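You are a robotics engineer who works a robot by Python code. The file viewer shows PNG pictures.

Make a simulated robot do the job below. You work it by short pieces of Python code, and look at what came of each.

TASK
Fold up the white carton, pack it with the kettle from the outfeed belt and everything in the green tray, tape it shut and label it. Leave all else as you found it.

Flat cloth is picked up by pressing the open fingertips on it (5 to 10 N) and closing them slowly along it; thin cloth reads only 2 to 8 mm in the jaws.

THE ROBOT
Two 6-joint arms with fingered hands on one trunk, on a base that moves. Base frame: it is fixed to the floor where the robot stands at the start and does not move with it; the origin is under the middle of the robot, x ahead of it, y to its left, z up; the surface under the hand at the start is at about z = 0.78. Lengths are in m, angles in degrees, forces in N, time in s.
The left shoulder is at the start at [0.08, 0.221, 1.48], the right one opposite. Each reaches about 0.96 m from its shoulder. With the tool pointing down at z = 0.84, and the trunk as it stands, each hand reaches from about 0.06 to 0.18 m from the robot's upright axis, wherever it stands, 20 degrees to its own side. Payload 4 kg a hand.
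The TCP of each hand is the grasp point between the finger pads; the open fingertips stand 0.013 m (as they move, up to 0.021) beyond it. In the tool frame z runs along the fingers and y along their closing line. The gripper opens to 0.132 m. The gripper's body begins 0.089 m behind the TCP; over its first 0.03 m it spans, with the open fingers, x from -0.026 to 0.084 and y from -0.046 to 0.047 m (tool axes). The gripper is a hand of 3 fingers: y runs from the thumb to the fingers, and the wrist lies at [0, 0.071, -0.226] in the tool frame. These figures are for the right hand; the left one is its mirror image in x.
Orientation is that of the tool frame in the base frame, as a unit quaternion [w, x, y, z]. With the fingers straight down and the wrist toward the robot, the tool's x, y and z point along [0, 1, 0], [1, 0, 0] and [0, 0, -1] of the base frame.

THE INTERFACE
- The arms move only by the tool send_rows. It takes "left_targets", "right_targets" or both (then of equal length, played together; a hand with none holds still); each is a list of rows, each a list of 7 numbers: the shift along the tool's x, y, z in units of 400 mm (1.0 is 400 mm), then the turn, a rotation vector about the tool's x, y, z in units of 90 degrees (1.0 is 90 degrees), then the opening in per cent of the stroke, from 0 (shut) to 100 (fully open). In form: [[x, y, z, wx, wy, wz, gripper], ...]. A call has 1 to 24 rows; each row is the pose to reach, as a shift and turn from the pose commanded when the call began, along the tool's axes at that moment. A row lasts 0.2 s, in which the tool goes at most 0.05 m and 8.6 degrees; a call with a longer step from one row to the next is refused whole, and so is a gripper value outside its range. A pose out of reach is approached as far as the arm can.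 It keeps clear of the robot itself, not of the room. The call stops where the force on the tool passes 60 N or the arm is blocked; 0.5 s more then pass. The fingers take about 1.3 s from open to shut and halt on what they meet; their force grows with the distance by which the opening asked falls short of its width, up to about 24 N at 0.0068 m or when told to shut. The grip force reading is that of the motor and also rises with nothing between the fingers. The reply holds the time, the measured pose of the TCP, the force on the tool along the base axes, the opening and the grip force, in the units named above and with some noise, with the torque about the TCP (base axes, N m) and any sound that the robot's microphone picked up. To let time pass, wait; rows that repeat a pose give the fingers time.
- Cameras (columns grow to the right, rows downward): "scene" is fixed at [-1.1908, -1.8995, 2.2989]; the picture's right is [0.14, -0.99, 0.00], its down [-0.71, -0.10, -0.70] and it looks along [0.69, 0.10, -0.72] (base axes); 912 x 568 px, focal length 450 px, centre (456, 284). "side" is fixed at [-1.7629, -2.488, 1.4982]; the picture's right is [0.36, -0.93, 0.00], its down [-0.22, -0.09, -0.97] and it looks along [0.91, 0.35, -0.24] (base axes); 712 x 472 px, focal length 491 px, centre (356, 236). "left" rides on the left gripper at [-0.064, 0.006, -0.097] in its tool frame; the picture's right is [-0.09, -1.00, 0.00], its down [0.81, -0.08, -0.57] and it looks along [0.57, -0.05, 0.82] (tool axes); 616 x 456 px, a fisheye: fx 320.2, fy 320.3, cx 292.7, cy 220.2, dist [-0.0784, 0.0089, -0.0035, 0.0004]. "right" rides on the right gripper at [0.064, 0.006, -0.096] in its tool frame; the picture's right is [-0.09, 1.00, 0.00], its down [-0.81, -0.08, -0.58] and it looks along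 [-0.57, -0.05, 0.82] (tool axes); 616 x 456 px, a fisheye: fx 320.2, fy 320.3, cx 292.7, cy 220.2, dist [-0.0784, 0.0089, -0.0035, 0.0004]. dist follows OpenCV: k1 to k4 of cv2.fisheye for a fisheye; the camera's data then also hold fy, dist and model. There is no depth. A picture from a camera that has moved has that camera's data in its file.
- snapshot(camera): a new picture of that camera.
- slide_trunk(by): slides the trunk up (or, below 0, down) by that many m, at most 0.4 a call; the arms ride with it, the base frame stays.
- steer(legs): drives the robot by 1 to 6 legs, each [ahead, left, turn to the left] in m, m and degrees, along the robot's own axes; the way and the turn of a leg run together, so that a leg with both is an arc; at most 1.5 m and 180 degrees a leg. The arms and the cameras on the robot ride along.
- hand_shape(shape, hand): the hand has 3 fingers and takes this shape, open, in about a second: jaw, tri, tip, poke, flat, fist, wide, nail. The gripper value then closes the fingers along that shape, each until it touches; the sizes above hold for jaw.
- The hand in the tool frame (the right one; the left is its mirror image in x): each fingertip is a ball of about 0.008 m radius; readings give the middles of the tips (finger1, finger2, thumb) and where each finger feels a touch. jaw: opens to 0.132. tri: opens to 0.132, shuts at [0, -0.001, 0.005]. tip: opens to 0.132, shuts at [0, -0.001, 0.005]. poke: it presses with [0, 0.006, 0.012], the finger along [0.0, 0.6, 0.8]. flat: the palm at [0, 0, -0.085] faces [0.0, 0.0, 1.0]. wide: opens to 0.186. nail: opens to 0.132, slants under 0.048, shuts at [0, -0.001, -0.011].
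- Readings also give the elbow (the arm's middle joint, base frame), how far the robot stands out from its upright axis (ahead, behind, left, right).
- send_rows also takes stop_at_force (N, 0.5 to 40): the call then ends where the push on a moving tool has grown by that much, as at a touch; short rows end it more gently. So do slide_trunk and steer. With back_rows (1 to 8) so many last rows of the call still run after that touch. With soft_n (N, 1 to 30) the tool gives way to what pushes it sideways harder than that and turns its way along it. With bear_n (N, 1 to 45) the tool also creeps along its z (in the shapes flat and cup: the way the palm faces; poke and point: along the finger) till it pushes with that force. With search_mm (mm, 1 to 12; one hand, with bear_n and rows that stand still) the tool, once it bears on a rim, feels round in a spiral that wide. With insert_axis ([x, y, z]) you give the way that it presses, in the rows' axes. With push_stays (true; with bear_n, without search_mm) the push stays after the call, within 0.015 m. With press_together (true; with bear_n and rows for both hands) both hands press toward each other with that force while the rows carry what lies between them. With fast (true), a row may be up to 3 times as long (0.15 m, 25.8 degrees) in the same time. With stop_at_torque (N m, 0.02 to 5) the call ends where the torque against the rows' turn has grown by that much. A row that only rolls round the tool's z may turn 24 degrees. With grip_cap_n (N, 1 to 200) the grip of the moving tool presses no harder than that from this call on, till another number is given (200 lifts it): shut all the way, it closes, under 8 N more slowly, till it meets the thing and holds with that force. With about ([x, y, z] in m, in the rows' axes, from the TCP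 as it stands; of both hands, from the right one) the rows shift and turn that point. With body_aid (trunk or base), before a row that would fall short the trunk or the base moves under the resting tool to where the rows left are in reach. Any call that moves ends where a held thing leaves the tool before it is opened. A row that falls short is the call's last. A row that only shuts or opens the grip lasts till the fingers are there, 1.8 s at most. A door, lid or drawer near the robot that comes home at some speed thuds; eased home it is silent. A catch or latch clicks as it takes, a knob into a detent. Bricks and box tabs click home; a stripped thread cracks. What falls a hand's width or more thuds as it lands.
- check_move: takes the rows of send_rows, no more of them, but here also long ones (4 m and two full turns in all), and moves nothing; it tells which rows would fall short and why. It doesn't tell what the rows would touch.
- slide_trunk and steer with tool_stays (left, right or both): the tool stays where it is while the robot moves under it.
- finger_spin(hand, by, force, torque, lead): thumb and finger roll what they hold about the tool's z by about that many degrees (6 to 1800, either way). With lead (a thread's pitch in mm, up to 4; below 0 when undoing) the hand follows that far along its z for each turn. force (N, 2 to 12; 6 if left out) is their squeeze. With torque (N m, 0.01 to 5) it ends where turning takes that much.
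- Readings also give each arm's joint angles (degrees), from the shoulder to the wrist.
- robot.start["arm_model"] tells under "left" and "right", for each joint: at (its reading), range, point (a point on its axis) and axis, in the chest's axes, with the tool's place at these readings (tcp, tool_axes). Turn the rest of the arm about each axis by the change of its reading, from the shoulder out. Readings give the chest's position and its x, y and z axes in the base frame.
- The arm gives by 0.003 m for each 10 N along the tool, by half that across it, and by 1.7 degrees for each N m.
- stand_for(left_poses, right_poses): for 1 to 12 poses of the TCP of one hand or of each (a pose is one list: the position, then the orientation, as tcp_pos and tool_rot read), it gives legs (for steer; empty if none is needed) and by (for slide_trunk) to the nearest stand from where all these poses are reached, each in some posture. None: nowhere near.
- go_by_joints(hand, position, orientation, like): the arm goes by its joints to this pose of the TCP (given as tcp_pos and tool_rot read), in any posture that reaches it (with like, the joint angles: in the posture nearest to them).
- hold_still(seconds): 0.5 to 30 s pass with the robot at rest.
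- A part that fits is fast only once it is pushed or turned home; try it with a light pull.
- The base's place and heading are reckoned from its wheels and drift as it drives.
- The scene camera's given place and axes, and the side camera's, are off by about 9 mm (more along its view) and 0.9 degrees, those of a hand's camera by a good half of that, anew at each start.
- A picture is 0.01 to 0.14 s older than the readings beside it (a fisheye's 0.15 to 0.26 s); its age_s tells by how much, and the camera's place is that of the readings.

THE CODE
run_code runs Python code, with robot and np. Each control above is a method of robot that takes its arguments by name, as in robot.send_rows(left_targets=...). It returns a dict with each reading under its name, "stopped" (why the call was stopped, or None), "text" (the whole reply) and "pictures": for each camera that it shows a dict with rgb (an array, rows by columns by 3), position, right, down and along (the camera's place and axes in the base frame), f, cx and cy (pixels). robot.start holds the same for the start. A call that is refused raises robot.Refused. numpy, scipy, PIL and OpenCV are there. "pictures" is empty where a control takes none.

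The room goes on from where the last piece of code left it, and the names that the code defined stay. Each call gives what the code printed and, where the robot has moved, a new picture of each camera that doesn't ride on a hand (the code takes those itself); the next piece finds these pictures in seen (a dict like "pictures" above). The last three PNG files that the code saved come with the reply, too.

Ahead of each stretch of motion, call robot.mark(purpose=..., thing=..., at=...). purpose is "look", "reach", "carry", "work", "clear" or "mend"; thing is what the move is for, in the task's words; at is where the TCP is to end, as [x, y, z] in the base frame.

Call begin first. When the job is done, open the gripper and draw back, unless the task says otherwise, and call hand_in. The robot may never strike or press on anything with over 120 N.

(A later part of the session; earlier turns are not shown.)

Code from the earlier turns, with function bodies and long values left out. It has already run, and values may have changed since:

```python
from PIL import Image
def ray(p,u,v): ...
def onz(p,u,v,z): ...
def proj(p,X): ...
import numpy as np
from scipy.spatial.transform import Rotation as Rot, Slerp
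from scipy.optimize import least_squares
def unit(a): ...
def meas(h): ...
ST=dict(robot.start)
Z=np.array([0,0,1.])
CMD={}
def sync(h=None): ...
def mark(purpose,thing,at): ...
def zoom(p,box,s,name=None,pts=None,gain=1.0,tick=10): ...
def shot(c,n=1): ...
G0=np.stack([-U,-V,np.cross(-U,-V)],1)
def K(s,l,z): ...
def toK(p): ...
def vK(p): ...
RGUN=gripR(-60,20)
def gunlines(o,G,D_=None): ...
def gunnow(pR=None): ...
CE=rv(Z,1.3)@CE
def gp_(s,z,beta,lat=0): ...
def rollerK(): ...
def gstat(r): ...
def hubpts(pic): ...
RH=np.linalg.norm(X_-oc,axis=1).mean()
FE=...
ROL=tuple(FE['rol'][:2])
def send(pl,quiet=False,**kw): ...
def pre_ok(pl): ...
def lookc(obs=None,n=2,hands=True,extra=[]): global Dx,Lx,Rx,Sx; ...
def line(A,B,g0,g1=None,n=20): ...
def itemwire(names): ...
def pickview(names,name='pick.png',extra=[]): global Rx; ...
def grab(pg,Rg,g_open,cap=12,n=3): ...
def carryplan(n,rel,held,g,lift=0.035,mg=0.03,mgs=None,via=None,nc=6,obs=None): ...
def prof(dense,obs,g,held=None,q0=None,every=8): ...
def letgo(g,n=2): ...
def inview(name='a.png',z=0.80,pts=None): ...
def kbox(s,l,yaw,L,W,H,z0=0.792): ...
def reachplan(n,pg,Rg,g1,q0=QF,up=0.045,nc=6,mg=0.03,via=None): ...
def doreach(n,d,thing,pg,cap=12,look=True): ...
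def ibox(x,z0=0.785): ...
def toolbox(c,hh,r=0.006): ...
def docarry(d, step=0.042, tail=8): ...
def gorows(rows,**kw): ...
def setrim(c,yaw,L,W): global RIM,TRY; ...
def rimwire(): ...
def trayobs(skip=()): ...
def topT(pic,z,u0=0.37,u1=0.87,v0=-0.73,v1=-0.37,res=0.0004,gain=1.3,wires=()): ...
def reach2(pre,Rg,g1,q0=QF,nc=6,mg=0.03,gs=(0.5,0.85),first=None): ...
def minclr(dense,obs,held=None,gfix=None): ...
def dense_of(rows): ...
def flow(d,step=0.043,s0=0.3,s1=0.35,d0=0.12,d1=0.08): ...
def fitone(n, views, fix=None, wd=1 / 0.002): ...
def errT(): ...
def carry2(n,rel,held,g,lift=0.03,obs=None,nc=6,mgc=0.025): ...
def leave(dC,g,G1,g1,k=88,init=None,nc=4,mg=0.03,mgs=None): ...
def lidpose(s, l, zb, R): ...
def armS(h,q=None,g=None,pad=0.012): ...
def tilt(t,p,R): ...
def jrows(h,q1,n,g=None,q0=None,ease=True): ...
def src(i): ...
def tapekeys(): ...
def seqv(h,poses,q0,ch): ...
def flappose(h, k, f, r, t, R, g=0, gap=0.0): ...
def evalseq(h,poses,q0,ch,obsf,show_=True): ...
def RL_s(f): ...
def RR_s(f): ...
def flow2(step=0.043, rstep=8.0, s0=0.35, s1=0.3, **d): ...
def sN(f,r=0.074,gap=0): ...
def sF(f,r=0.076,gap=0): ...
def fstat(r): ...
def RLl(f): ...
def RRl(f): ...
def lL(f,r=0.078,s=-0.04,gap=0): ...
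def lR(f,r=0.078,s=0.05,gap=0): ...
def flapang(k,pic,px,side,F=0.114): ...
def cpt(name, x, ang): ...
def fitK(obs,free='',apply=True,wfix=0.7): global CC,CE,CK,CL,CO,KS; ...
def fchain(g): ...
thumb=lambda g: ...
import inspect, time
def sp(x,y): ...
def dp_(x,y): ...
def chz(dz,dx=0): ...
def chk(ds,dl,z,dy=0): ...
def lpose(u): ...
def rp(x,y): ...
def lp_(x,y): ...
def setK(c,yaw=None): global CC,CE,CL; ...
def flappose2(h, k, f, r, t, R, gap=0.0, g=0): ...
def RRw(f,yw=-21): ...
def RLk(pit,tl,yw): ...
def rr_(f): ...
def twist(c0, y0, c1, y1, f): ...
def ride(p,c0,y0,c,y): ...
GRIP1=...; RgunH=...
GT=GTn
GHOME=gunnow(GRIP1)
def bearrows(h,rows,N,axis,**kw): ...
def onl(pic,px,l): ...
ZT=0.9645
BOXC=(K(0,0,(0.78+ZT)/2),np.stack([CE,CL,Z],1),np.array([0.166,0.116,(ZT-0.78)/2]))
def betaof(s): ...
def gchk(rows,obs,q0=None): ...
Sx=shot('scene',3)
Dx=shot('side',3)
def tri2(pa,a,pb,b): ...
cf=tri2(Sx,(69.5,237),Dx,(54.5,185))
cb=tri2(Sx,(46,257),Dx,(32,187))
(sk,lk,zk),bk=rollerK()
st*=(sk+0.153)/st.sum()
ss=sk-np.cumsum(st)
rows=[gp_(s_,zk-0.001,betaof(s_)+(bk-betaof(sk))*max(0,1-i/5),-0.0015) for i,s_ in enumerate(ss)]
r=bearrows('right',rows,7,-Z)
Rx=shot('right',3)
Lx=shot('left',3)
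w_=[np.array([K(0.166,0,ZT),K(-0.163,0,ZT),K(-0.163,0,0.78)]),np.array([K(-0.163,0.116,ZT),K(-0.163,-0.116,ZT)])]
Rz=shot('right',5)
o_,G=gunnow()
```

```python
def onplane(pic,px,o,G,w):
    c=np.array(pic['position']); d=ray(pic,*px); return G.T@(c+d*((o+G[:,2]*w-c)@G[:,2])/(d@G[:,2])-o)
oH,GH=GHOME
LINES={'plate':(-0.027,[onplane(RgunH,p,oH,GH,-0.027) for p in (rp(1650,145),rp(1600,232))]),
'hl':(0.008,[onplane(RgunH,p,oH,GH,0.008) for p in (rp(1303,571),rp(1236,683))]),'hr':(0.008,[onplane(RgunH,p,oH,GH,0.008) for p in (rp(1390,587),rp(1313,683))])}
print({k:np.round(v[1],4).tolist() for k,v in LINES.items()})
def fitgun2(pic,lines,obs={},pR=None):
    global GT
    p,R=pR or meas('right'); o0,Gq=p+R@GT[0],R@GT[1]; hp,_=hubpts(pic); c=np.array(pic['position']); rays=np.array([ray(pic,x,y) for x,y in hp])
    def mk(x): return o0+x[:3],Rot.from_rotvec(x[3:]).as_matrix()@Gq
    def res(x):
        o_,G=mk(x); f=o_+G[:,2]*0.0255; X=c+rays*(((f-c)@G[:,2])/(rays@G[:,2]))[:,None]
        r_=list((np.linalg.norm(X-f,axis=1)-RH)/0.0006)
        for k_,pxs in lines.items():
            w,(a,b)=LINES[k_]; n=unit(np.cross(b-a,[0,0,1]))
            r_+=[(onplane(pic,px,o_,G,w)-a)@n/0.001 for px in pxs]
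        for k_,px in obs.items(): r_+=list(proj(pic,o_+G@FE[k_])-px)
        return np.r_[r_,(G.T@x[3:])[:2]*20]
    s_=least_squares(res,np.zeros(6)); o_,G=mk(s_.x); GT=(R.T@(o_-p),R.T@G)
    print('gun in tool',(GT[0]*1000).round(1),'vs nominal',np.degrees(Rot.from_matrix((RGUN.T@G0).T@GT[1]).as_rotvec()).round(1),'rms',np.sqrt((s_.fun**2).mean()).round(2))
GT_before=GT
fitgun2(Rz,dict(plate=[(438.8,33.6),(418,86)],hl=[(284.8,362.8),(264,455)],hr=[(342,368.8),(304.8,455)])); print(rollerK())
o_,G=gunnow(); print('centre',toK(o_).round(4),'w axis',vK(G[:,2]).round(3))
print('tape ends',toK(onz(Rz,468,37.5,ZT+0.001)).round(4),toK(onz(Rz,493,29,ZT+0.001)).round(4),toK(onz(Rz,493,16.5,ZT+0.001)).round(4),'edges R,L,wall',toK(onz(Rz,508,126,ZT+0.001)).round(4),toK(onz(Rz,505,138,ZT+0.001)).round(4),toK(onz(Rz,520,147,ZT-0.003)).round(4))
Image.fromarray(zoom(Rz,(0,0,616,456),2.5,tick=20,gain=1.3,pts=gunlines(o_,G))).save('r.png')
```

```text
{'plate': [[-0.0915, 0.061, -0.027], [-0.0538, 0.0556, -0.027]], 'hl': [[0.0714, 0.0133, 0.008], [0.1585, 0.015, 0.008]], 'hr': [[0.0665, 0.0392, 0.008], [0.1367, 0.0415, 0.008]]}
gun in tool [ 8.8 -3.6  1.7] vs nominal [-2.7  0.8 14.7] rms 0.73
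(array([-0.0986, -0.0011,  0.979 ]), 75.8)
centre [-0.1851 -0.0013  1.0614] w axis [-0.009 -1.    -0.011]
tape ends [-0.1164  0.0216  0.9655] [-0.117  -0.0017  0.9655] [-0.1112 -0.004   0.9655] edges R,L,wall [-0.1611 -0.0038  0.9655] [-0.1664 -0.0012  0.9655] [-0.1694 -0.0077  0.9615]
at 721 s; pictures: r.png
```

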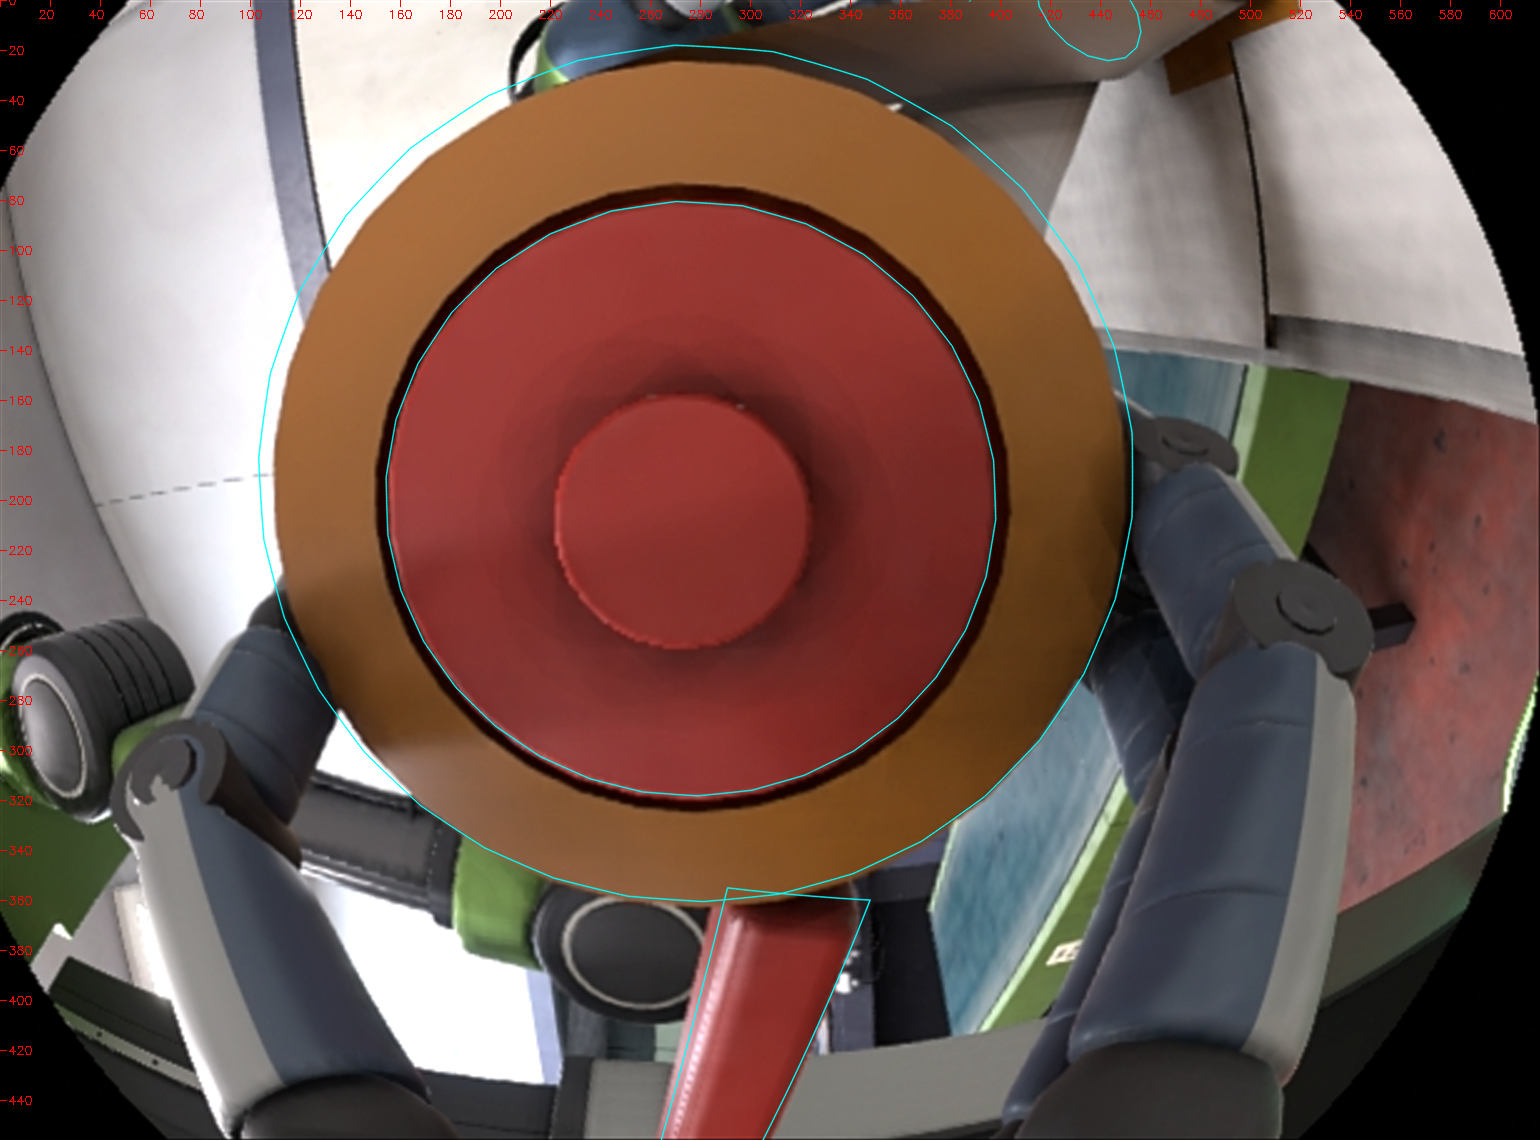

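```python
sync('right'); (sk,lk,zk),bk=rollerK(); LAT=-0.0015
tst=[gp_(-0.150,zk,52,LAT),gp_(-0.180,ZT,60,LAT),gp_(-0.180,ZT-0.03,60,LAT),gp_(-0.180,ZT-0.055,60,LAT),gp_(-0.181,ZT-0.055,48,LAT),gp_(-0.181,ZT-0.055,36,LAT)]
gchk(tst,dict(L=armS('left',pad=0),box=BOXC))
rows=[gp_(sk+ds,zk+dz,b,LAT) for ds,dz,b in ((-0.0005,0.0006,73),(-0.002,0.001,68.5),(-0.004,0.0012,63.5),(-0.007,0.0012,58.5),(-0.011,0.0012,54.5),(-0.015,0.0012,52),(-0.018,0.0012,51))]
if pre_ok({'right':rows}):
    mark('mend','tape gun: stand it up again on the seam',rows[-1][0])
    r=send({'right':rows},quiet=True); gstat(r); print(r.get('heard'),r['right_touch'])
    time.sleep(0.3); Rz=shot('right',4); o_,G=gunnow()
    Image.fromarray(zoom(Rz,(0,0,616,456),2.5,tick=20,gain=1.3,pts=gunlines(o_,G))).save('r.png')
```

```text
e 0.0 jm [ 92.  19.  24. 111.  34.  52.] el 0.087 {'L': [0.102, 0.119, 0.118, 0.122, 0.12, 0.099, 0.099], 'box': [0.072, 0.073, 0.049, 0.032, 0.022, 0.014, 0.014]}
roller (array([-0.116, -0.001,  0.98 ]), 50.9) FR [0.3 0.5 8.7] tq [-0.08 -0.86  0.01] FL [ 2.2  3.4 11.6] left at [-0.0322  0.0909  0.9766]
rip [[0.0109, 0.0505, 0.006], [-0.0095, 0.0475, 0.0071], [0.0015, -0.0553, 0.004]]
at 723 s; pictures: scene, side, r.png
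```

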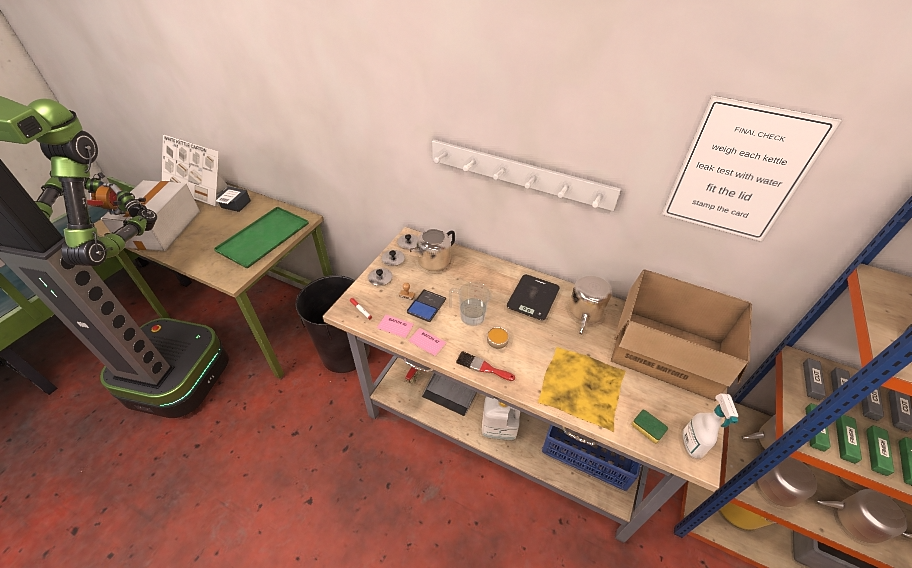

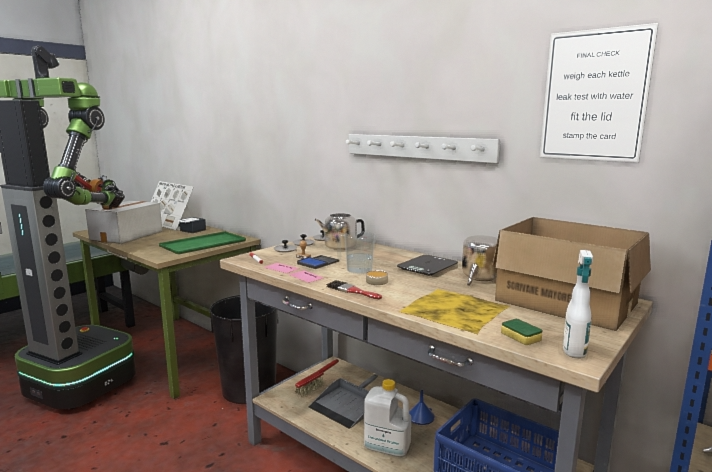

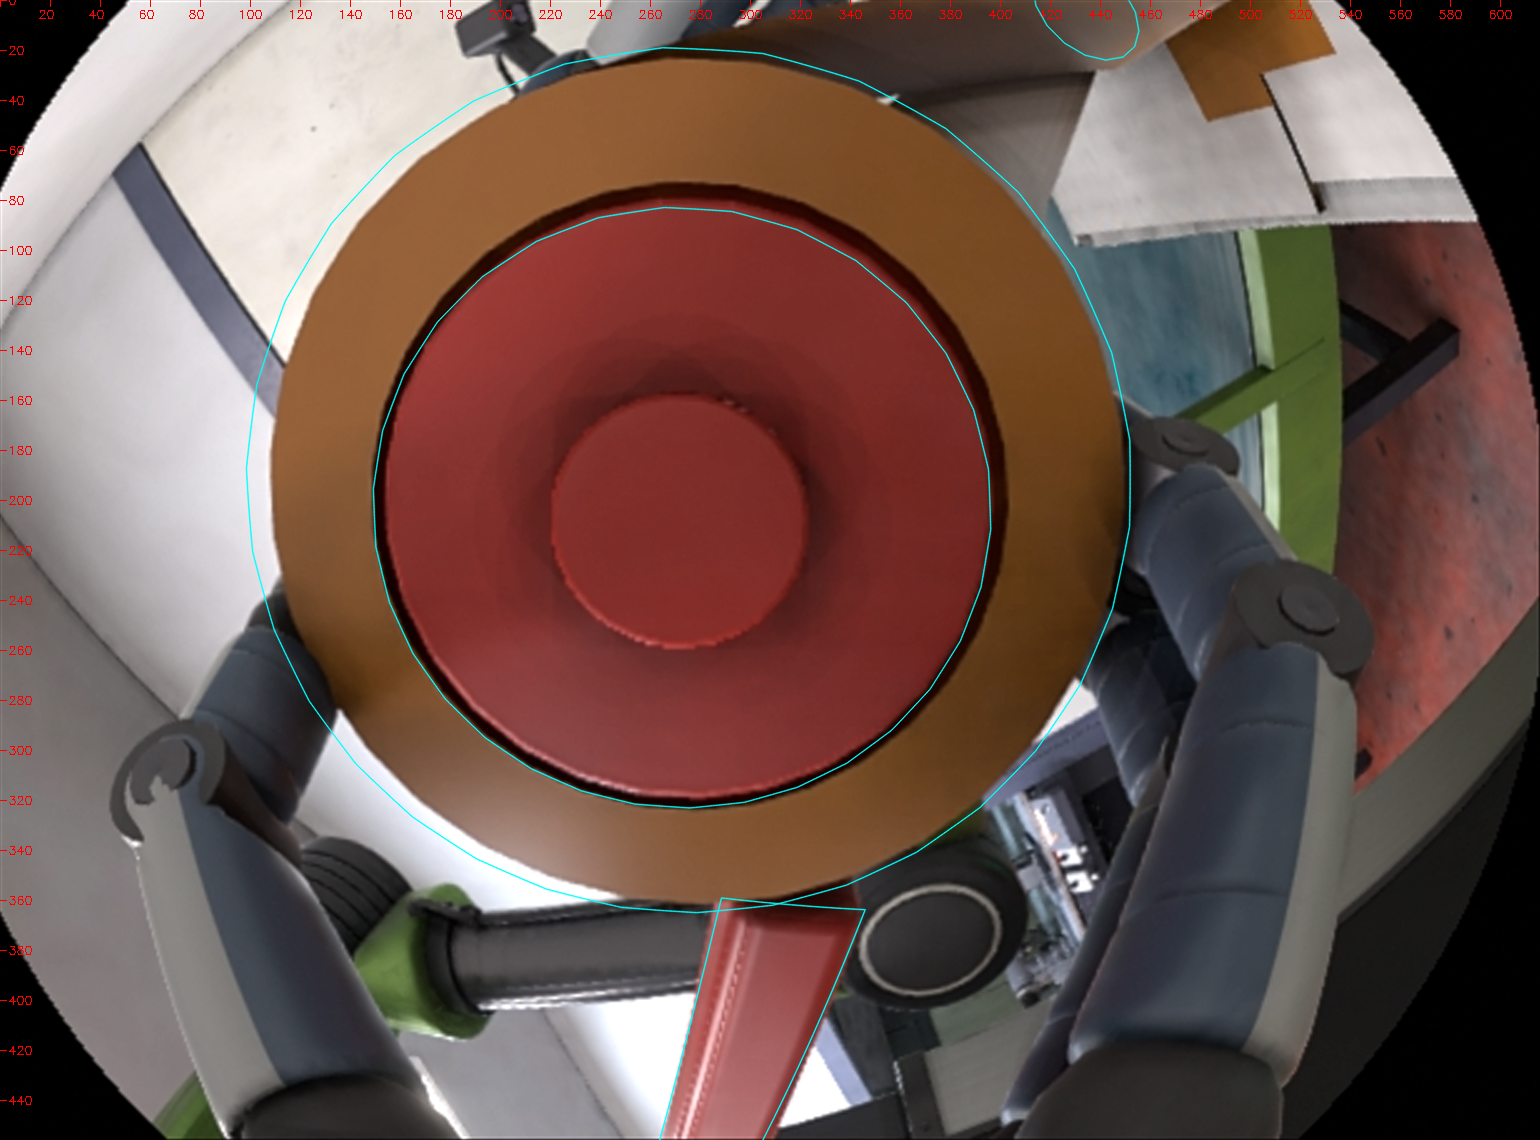

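```python
sync('right'); fitgun2(Rz,dict(plate=[(438,29),(420,79)],hl=[(285,363),(265,455)],hr=[(343,369),(305,455)])); (sk,lk,zk),bk=rollerK(); print(sk,lk,zk,bk)
st=np.array([0.002,0.005,0.007,0.008,0.008,0.008,0.005,0.002]); st*=(sk+0.158)/st.sum(); ss=sk-np.cumsum(st)
rows=[gp_(s_,zk+min(0.002,0.001*(i+1)),bk,LAT) for i,s_ in enumerate(ss)]
mark('work','tape on the white carton: to the near edge',rows[-1][0])
r=bearrows('right',rows,3.5,-Z); gstat(r); print(r.get('heard'),r['right_touch'])
time.sleep(0.3); Rz=shot('right',4); o_,G=gunnow()
Image.fromarray(zoom(Rz,(0,0,616,456),2.5,tick=20,gain=1.3,pts=gunlines(o_,G))).save('r.png')
```

```text
gun in tool [ 9.3 -2.7  3.4] vs nominal [-2.6  0.6 14.8] rms 0.78
-0.1154 0.0007 0.9788 51.0
roller (array([-0.1622, -0.0023,  0.9776]), 49.3) FR [ 1.2  0.1 -1.8] tq [-0.02 -0.15  0.01] FL [ 1.8  3.7 11.2] left at [-0.0322  0.0909  0.9766]
rip [[0.0111, 0.0519, 0.0061], [-0.0098, 0.0488, 0.0068], [0.0001, -0.0539, 0.0039]]
at 725 s; pictures: scene, side, r.png
```

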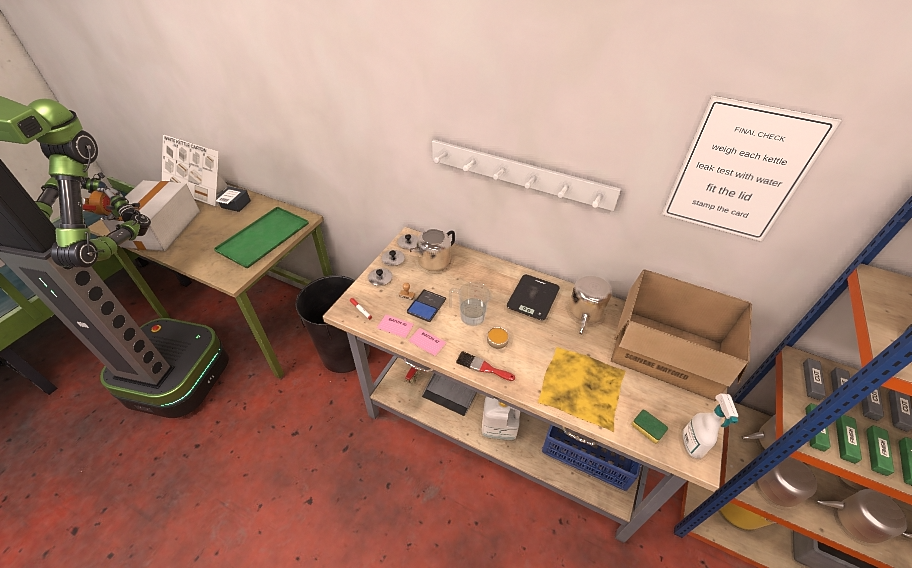

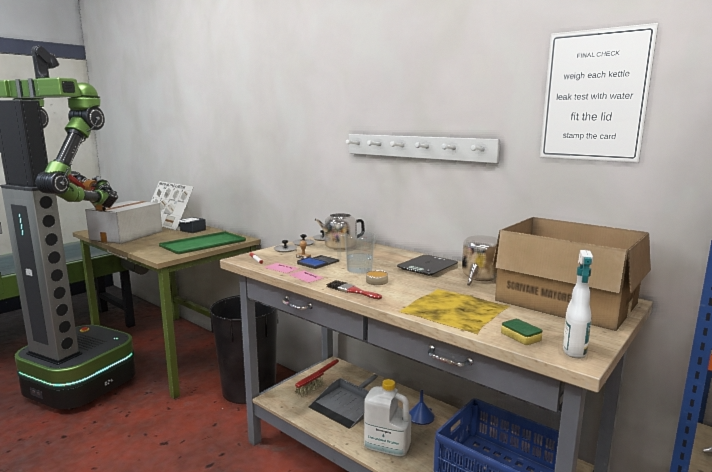

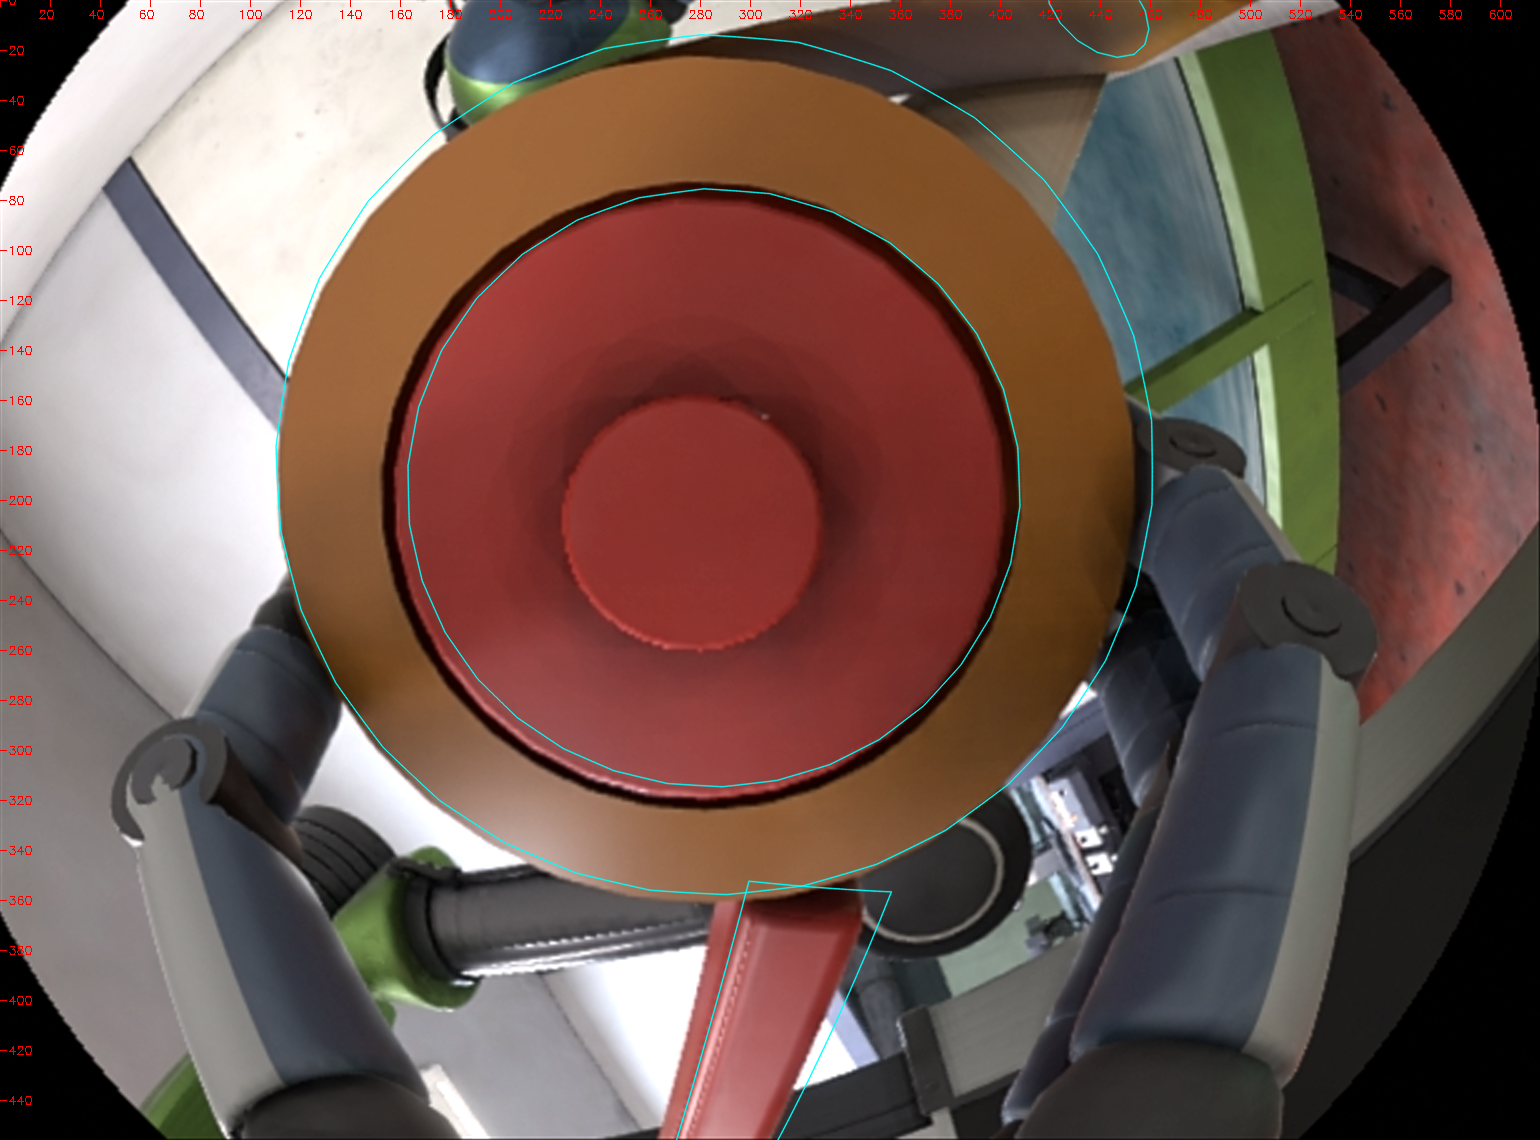

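```python
def camR(pic): return np.stack([np.array(pic[k]) for k in ('right','down','along')],1)
CIT=(GRIP1[1].T@(np.array(RgunH['position'])-GRIP1[0]),GRIP1[1].T@camR(RgunH))
def toolfrom(pic):
    R=camR(pic)@CIT[1].T; u,_,vt=np.linalg.svd(R); R=u@vt; return np.array(pic['position'])-R@CIT[0],R
pR=toolfrom(Rz); print(toK(pR[0]).round(4),toK(meas('right')[0]).round(4))
fitgun2(Rz,dict(plate=[(442,30),(421,88)],hl=[(286,362),(265,455)],hr=[(345,367),(306,455)]),pR=pR)
def rollerP(pR):
    o_,G=gunnow(pR); rc=o_+G@np.array([ROL[0],ROL[1],0]); return toK(rc).round(4),round(float(np.degrees(np.arctan2(-G[:,0]@CE,G[2,0]))),1)
print(rollerP(pR),rollerK()); print('edge',toK(onz(Rz,490,17,ZT-0.002)).round(4),toK(onz(Rz,525,8,ZT-0.002)).round(4))
Sx=shot('scene',5); Dx=shot('side',5); Lx=shot('left',4)
Image.fromarray(np.hstack([zoom(Sx,(85,175,185,265),9),zoom(Dx,(70,175,160,265),9)])).save('a.png')
Image.fromarray(np.hstack([zoom(Lx,(300,200,560,456),3.2,tick=20),zoom(Rz,(420,0,560,128),6.4,gain=1.5)[:819]])).save('b.png')
```

```text
[-0.2137 -0.001   1.0921] [-0.2128 -0.0023  1.0918]
gun in tool [ 9.7 -4.9  1.7] vs nominal [-2.5  0.7 14.4] rms 0.64
(array([-0.1632, -0.0029,  0.9797]), 48.9) (array([-0.1622, -0.0041,  0.9794]), 48.9)
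edge [-0.1787  0.0084  0.9625] [-0.1804 -0.0199  0.9625]
at 725 s; pictures: a.png, b.png
```

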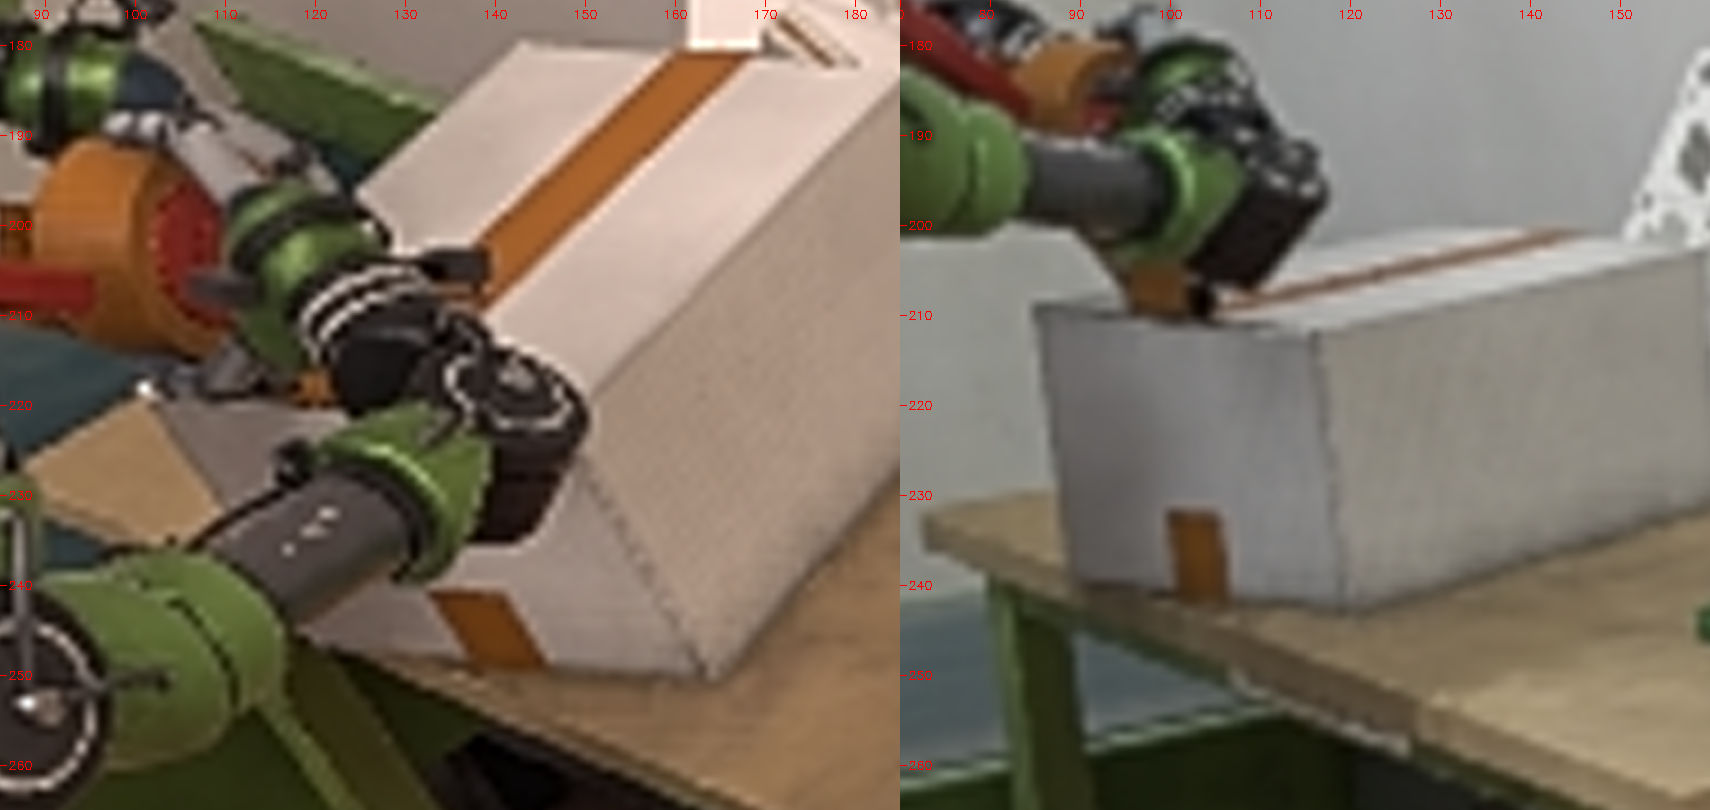

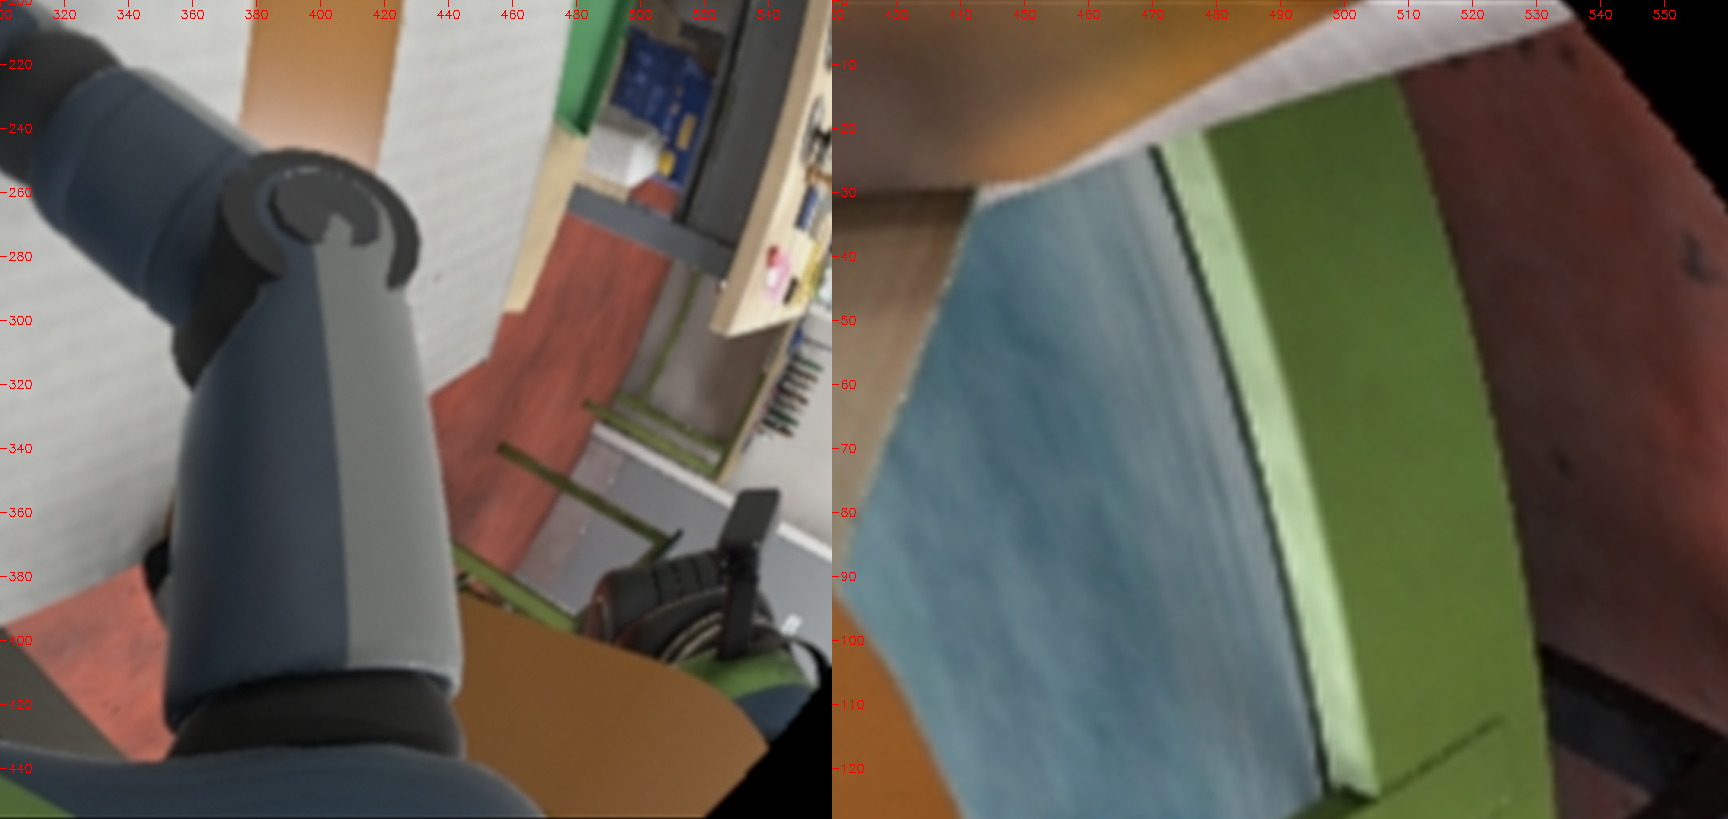

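```python
CMD['right']=pR
rows=[gp_(s_,z_,b_,-0.002) for s_,z_,b_ in ((-0.1635,0.9765,49.5),(-0.166,0.9755,51),(-0.170,0.974,53),(-0.1735,0.971,55),(-0.1755,0.966,57),(-0.176,0.961,58.5),(-0.176,0.958,59))]
mark('work','tape on the white carton: over the near edge',rows[-1][0])
r=send({'right':rows},quiet=True); gstat(r); print(r.get('heard'),r['right_touch'])
time.sleep(0.3); Rz=shot('right',4); pR=toolfrom(Rz); o_,G=gunnow(pR); print(rollerP(pR))
Sx=shot('scene',4); Dx=shot('side',4)
Image.fromarray(np.hstack([zoom(Sx,(85,175,185,265),9),zoom(Dx,(70,175,160,265),9)])).save('a.png')
Image.fromarray(zoom(Rz,(0,0,616,456),2.5,tick=20,gain=1.3,pts=gunlines(o_,G))).save('r.png')
```

```text
roller (array([-0.181 , -0.0049,  0.9617]), 58.4) FR [-5.8 -0.9  3.7] tq [-0.1   0.02 -0.05] FL [ 2.8  3.7 10.3] left at [-0.0329  0.0913  0.9763]
rip [[0.011, 0.052, 0.0052], [-0.0105, 0.0494, 0.0072], [0.0014, -0.0523, 0.0023]]
(array([-0.1808, -0.0036,  0.9594]), 58.5)
at 727 s; pictures: scene, side, a.png, r.png
```

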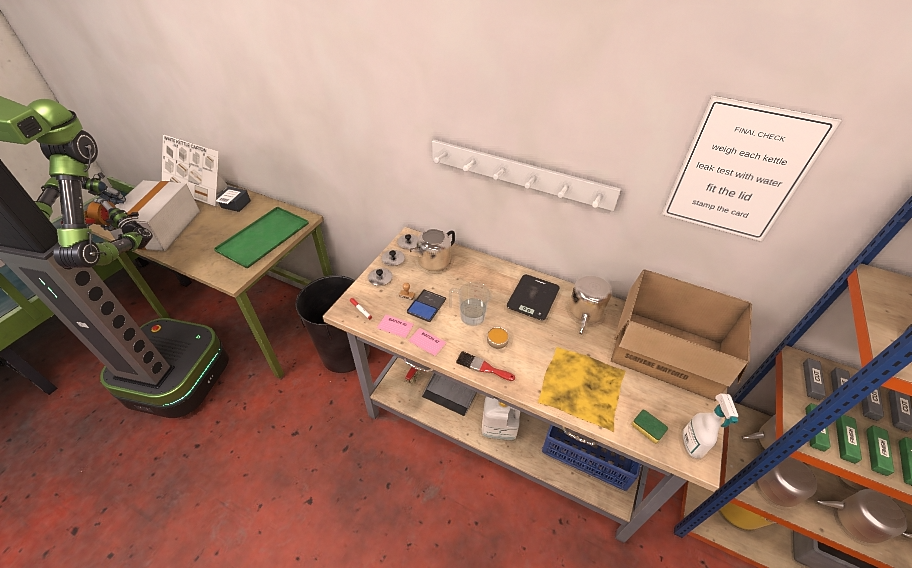

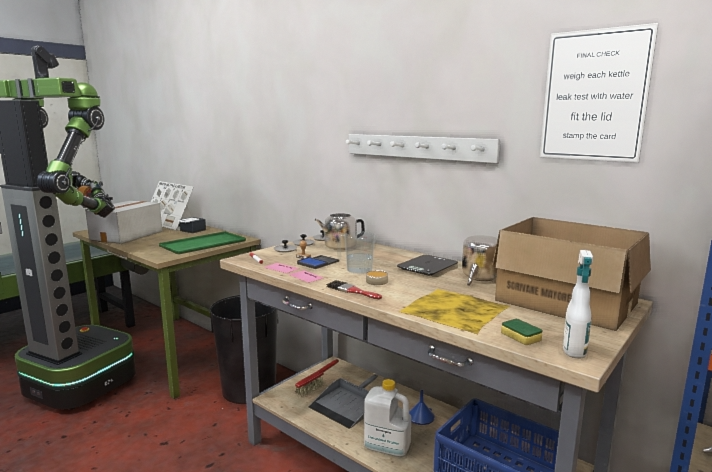

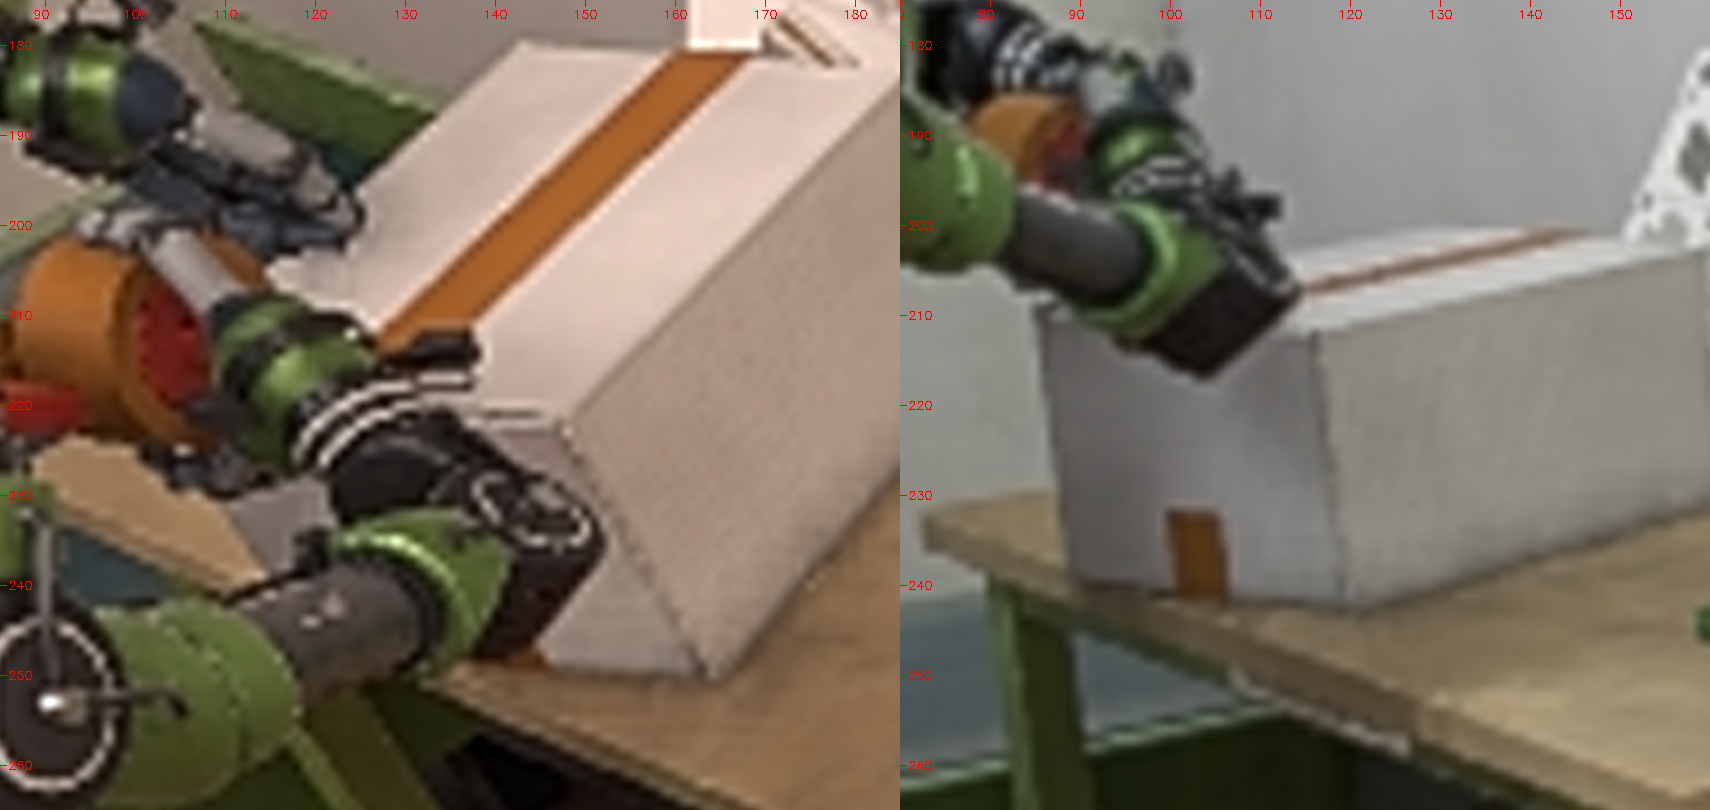

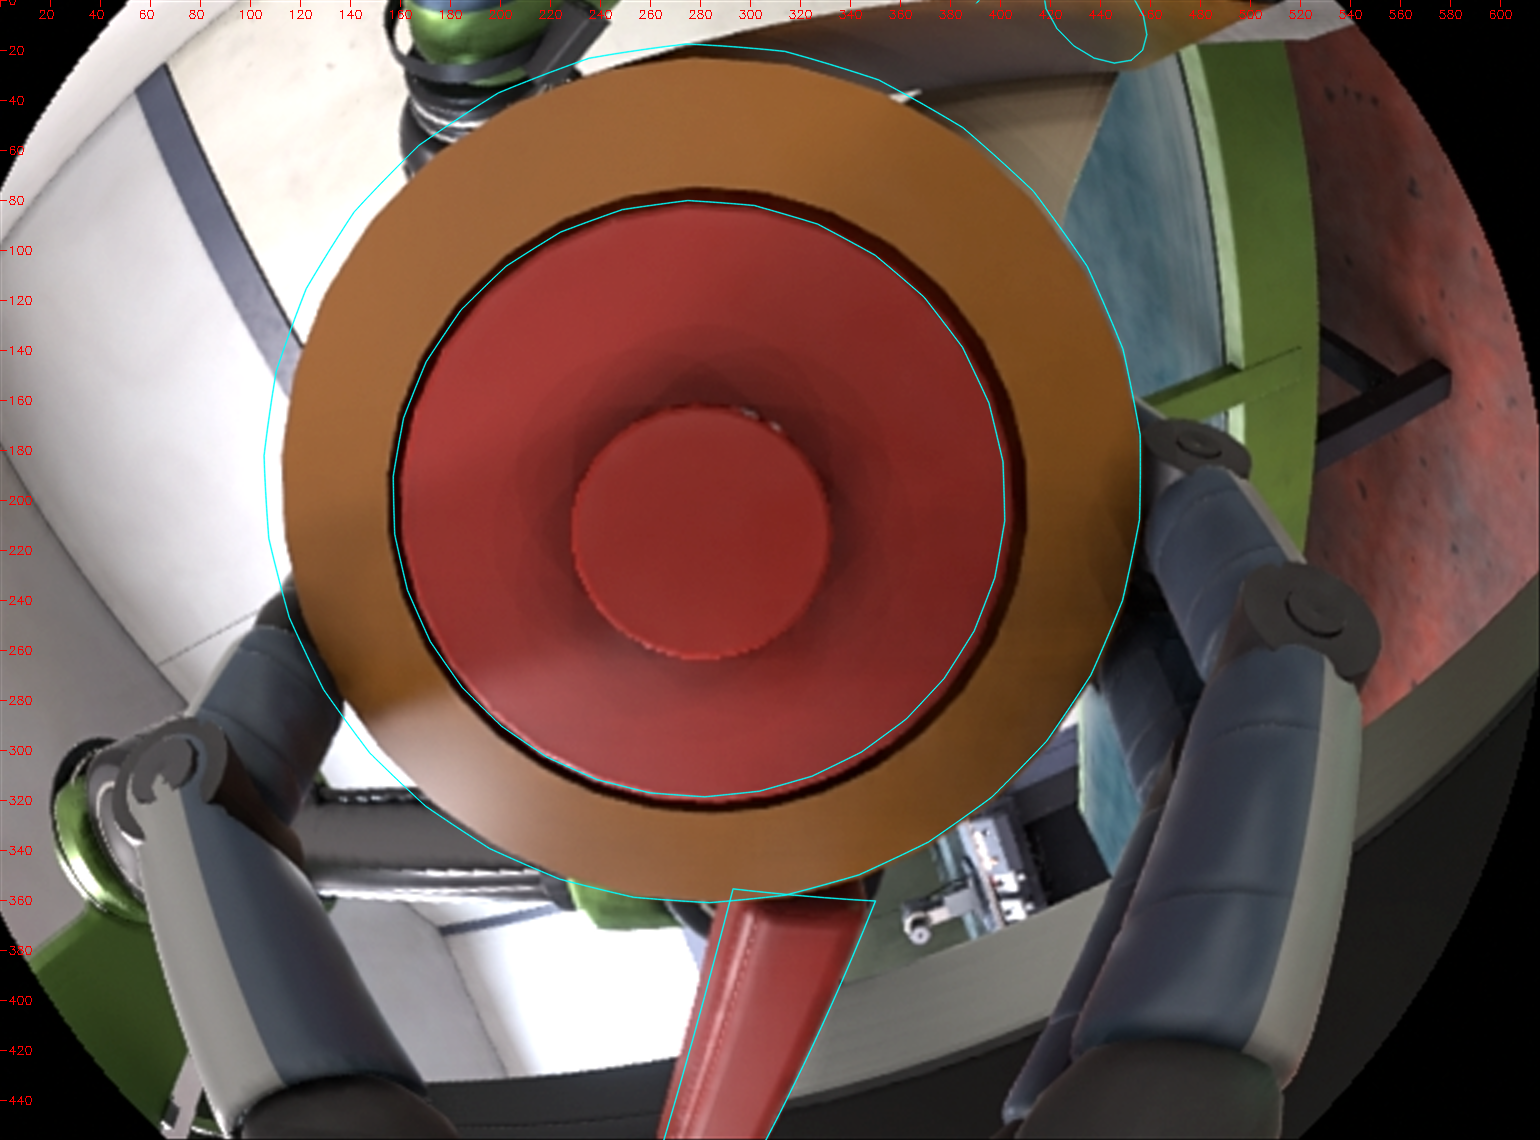

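```python
CMD['right']=pR; (sk,lk,zk),bk=rollerP(pR)
st=np.array([0.002,0.004,0.006,0.0065,0.0065,0.0065,0.0065,0.005,0.003,0.001,0.0]); st*=(zk-(ZT-0.053))/st.sum()
rows=[gp_(sk,z_,bk,lk+0.001) for z_ in zk-np.cumsum(st)]
mark('work','tape on the white carton: near leg',rows[-1][0])
r=bearrows('right',rows,5.5,CE); gstat(r); print(r.get('heard'),r['right_touch'])
time.sleep(0.3); Rz=shot('right',4); pR=toolfrom(Rz); o_,G=gunnow(pR); print(rollerP(pR))
Sx=shot('scene',4); Dx=shot('side',4)
Image.fromarray(np.hstack([zoom(Sx,(85,175,185,265),9),zoom(Dx,(70,175,160,265),9)])).save('a.png')
Image.fromarray(zoom(Rz,(0,0,616,456),2.5,tick=20,gain=1.3,pts=gunlines(o_,G))).save('r.png')
```

```text
t 729.0 stopped: stopped in row 10 (right hand): the force on the tool passed its limit at 60 N (the readings are from after the stop); the commanded pose is now the measured one
  right T [ 0.2138 -0.0885  1.0328] F(T) [ 0.9 -0.8 -4. ] tq [-0.02 -0.04  0.03] w 0.0968 gf 24.3 q [ -14.  -45.  106.  -45.   82. -122.] err [0. 0. 0.] 0.0
   | left_touch: [-, [0.014, 0.0208, -0.004], -]
   | right_touch: [[0.0103, 0.0558, 0.0047], [-0.01, 0.0522, 0.0065], [0.0006, -0.0507, 0.0041]]
   | right joints allow a turn about the tool's z of: [20.0, -60.0]
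   | heard: rip
   | stops so far: 2, the hardest at 64 N
   | stopped in row 10 (right hand): the force on the tool passed its limit at 60 N (the readings are from after the stop); the commanded pose is now the measured one
roller (array([-0.1799, -0.0052,  0.937 ]), 63.7) FR [ 0.7 -1.  -4. ] tq [-0.03 -0.03  0.03] FL [ 1.2 -1.6  5.5] left at [-0.0294  0.0918  0.977 ]
rip [[0.0103, 0.0558, 0.0047], [-0.01, 0.0522, 0.0065], [0.0006, -0.0507, 0.0041]]
(array([-0.1794, -0.0035,  0.9366]), 63.7)
at 729 s; hardest force stop 60 N; pictures: scene, side, a.png, r.png
```

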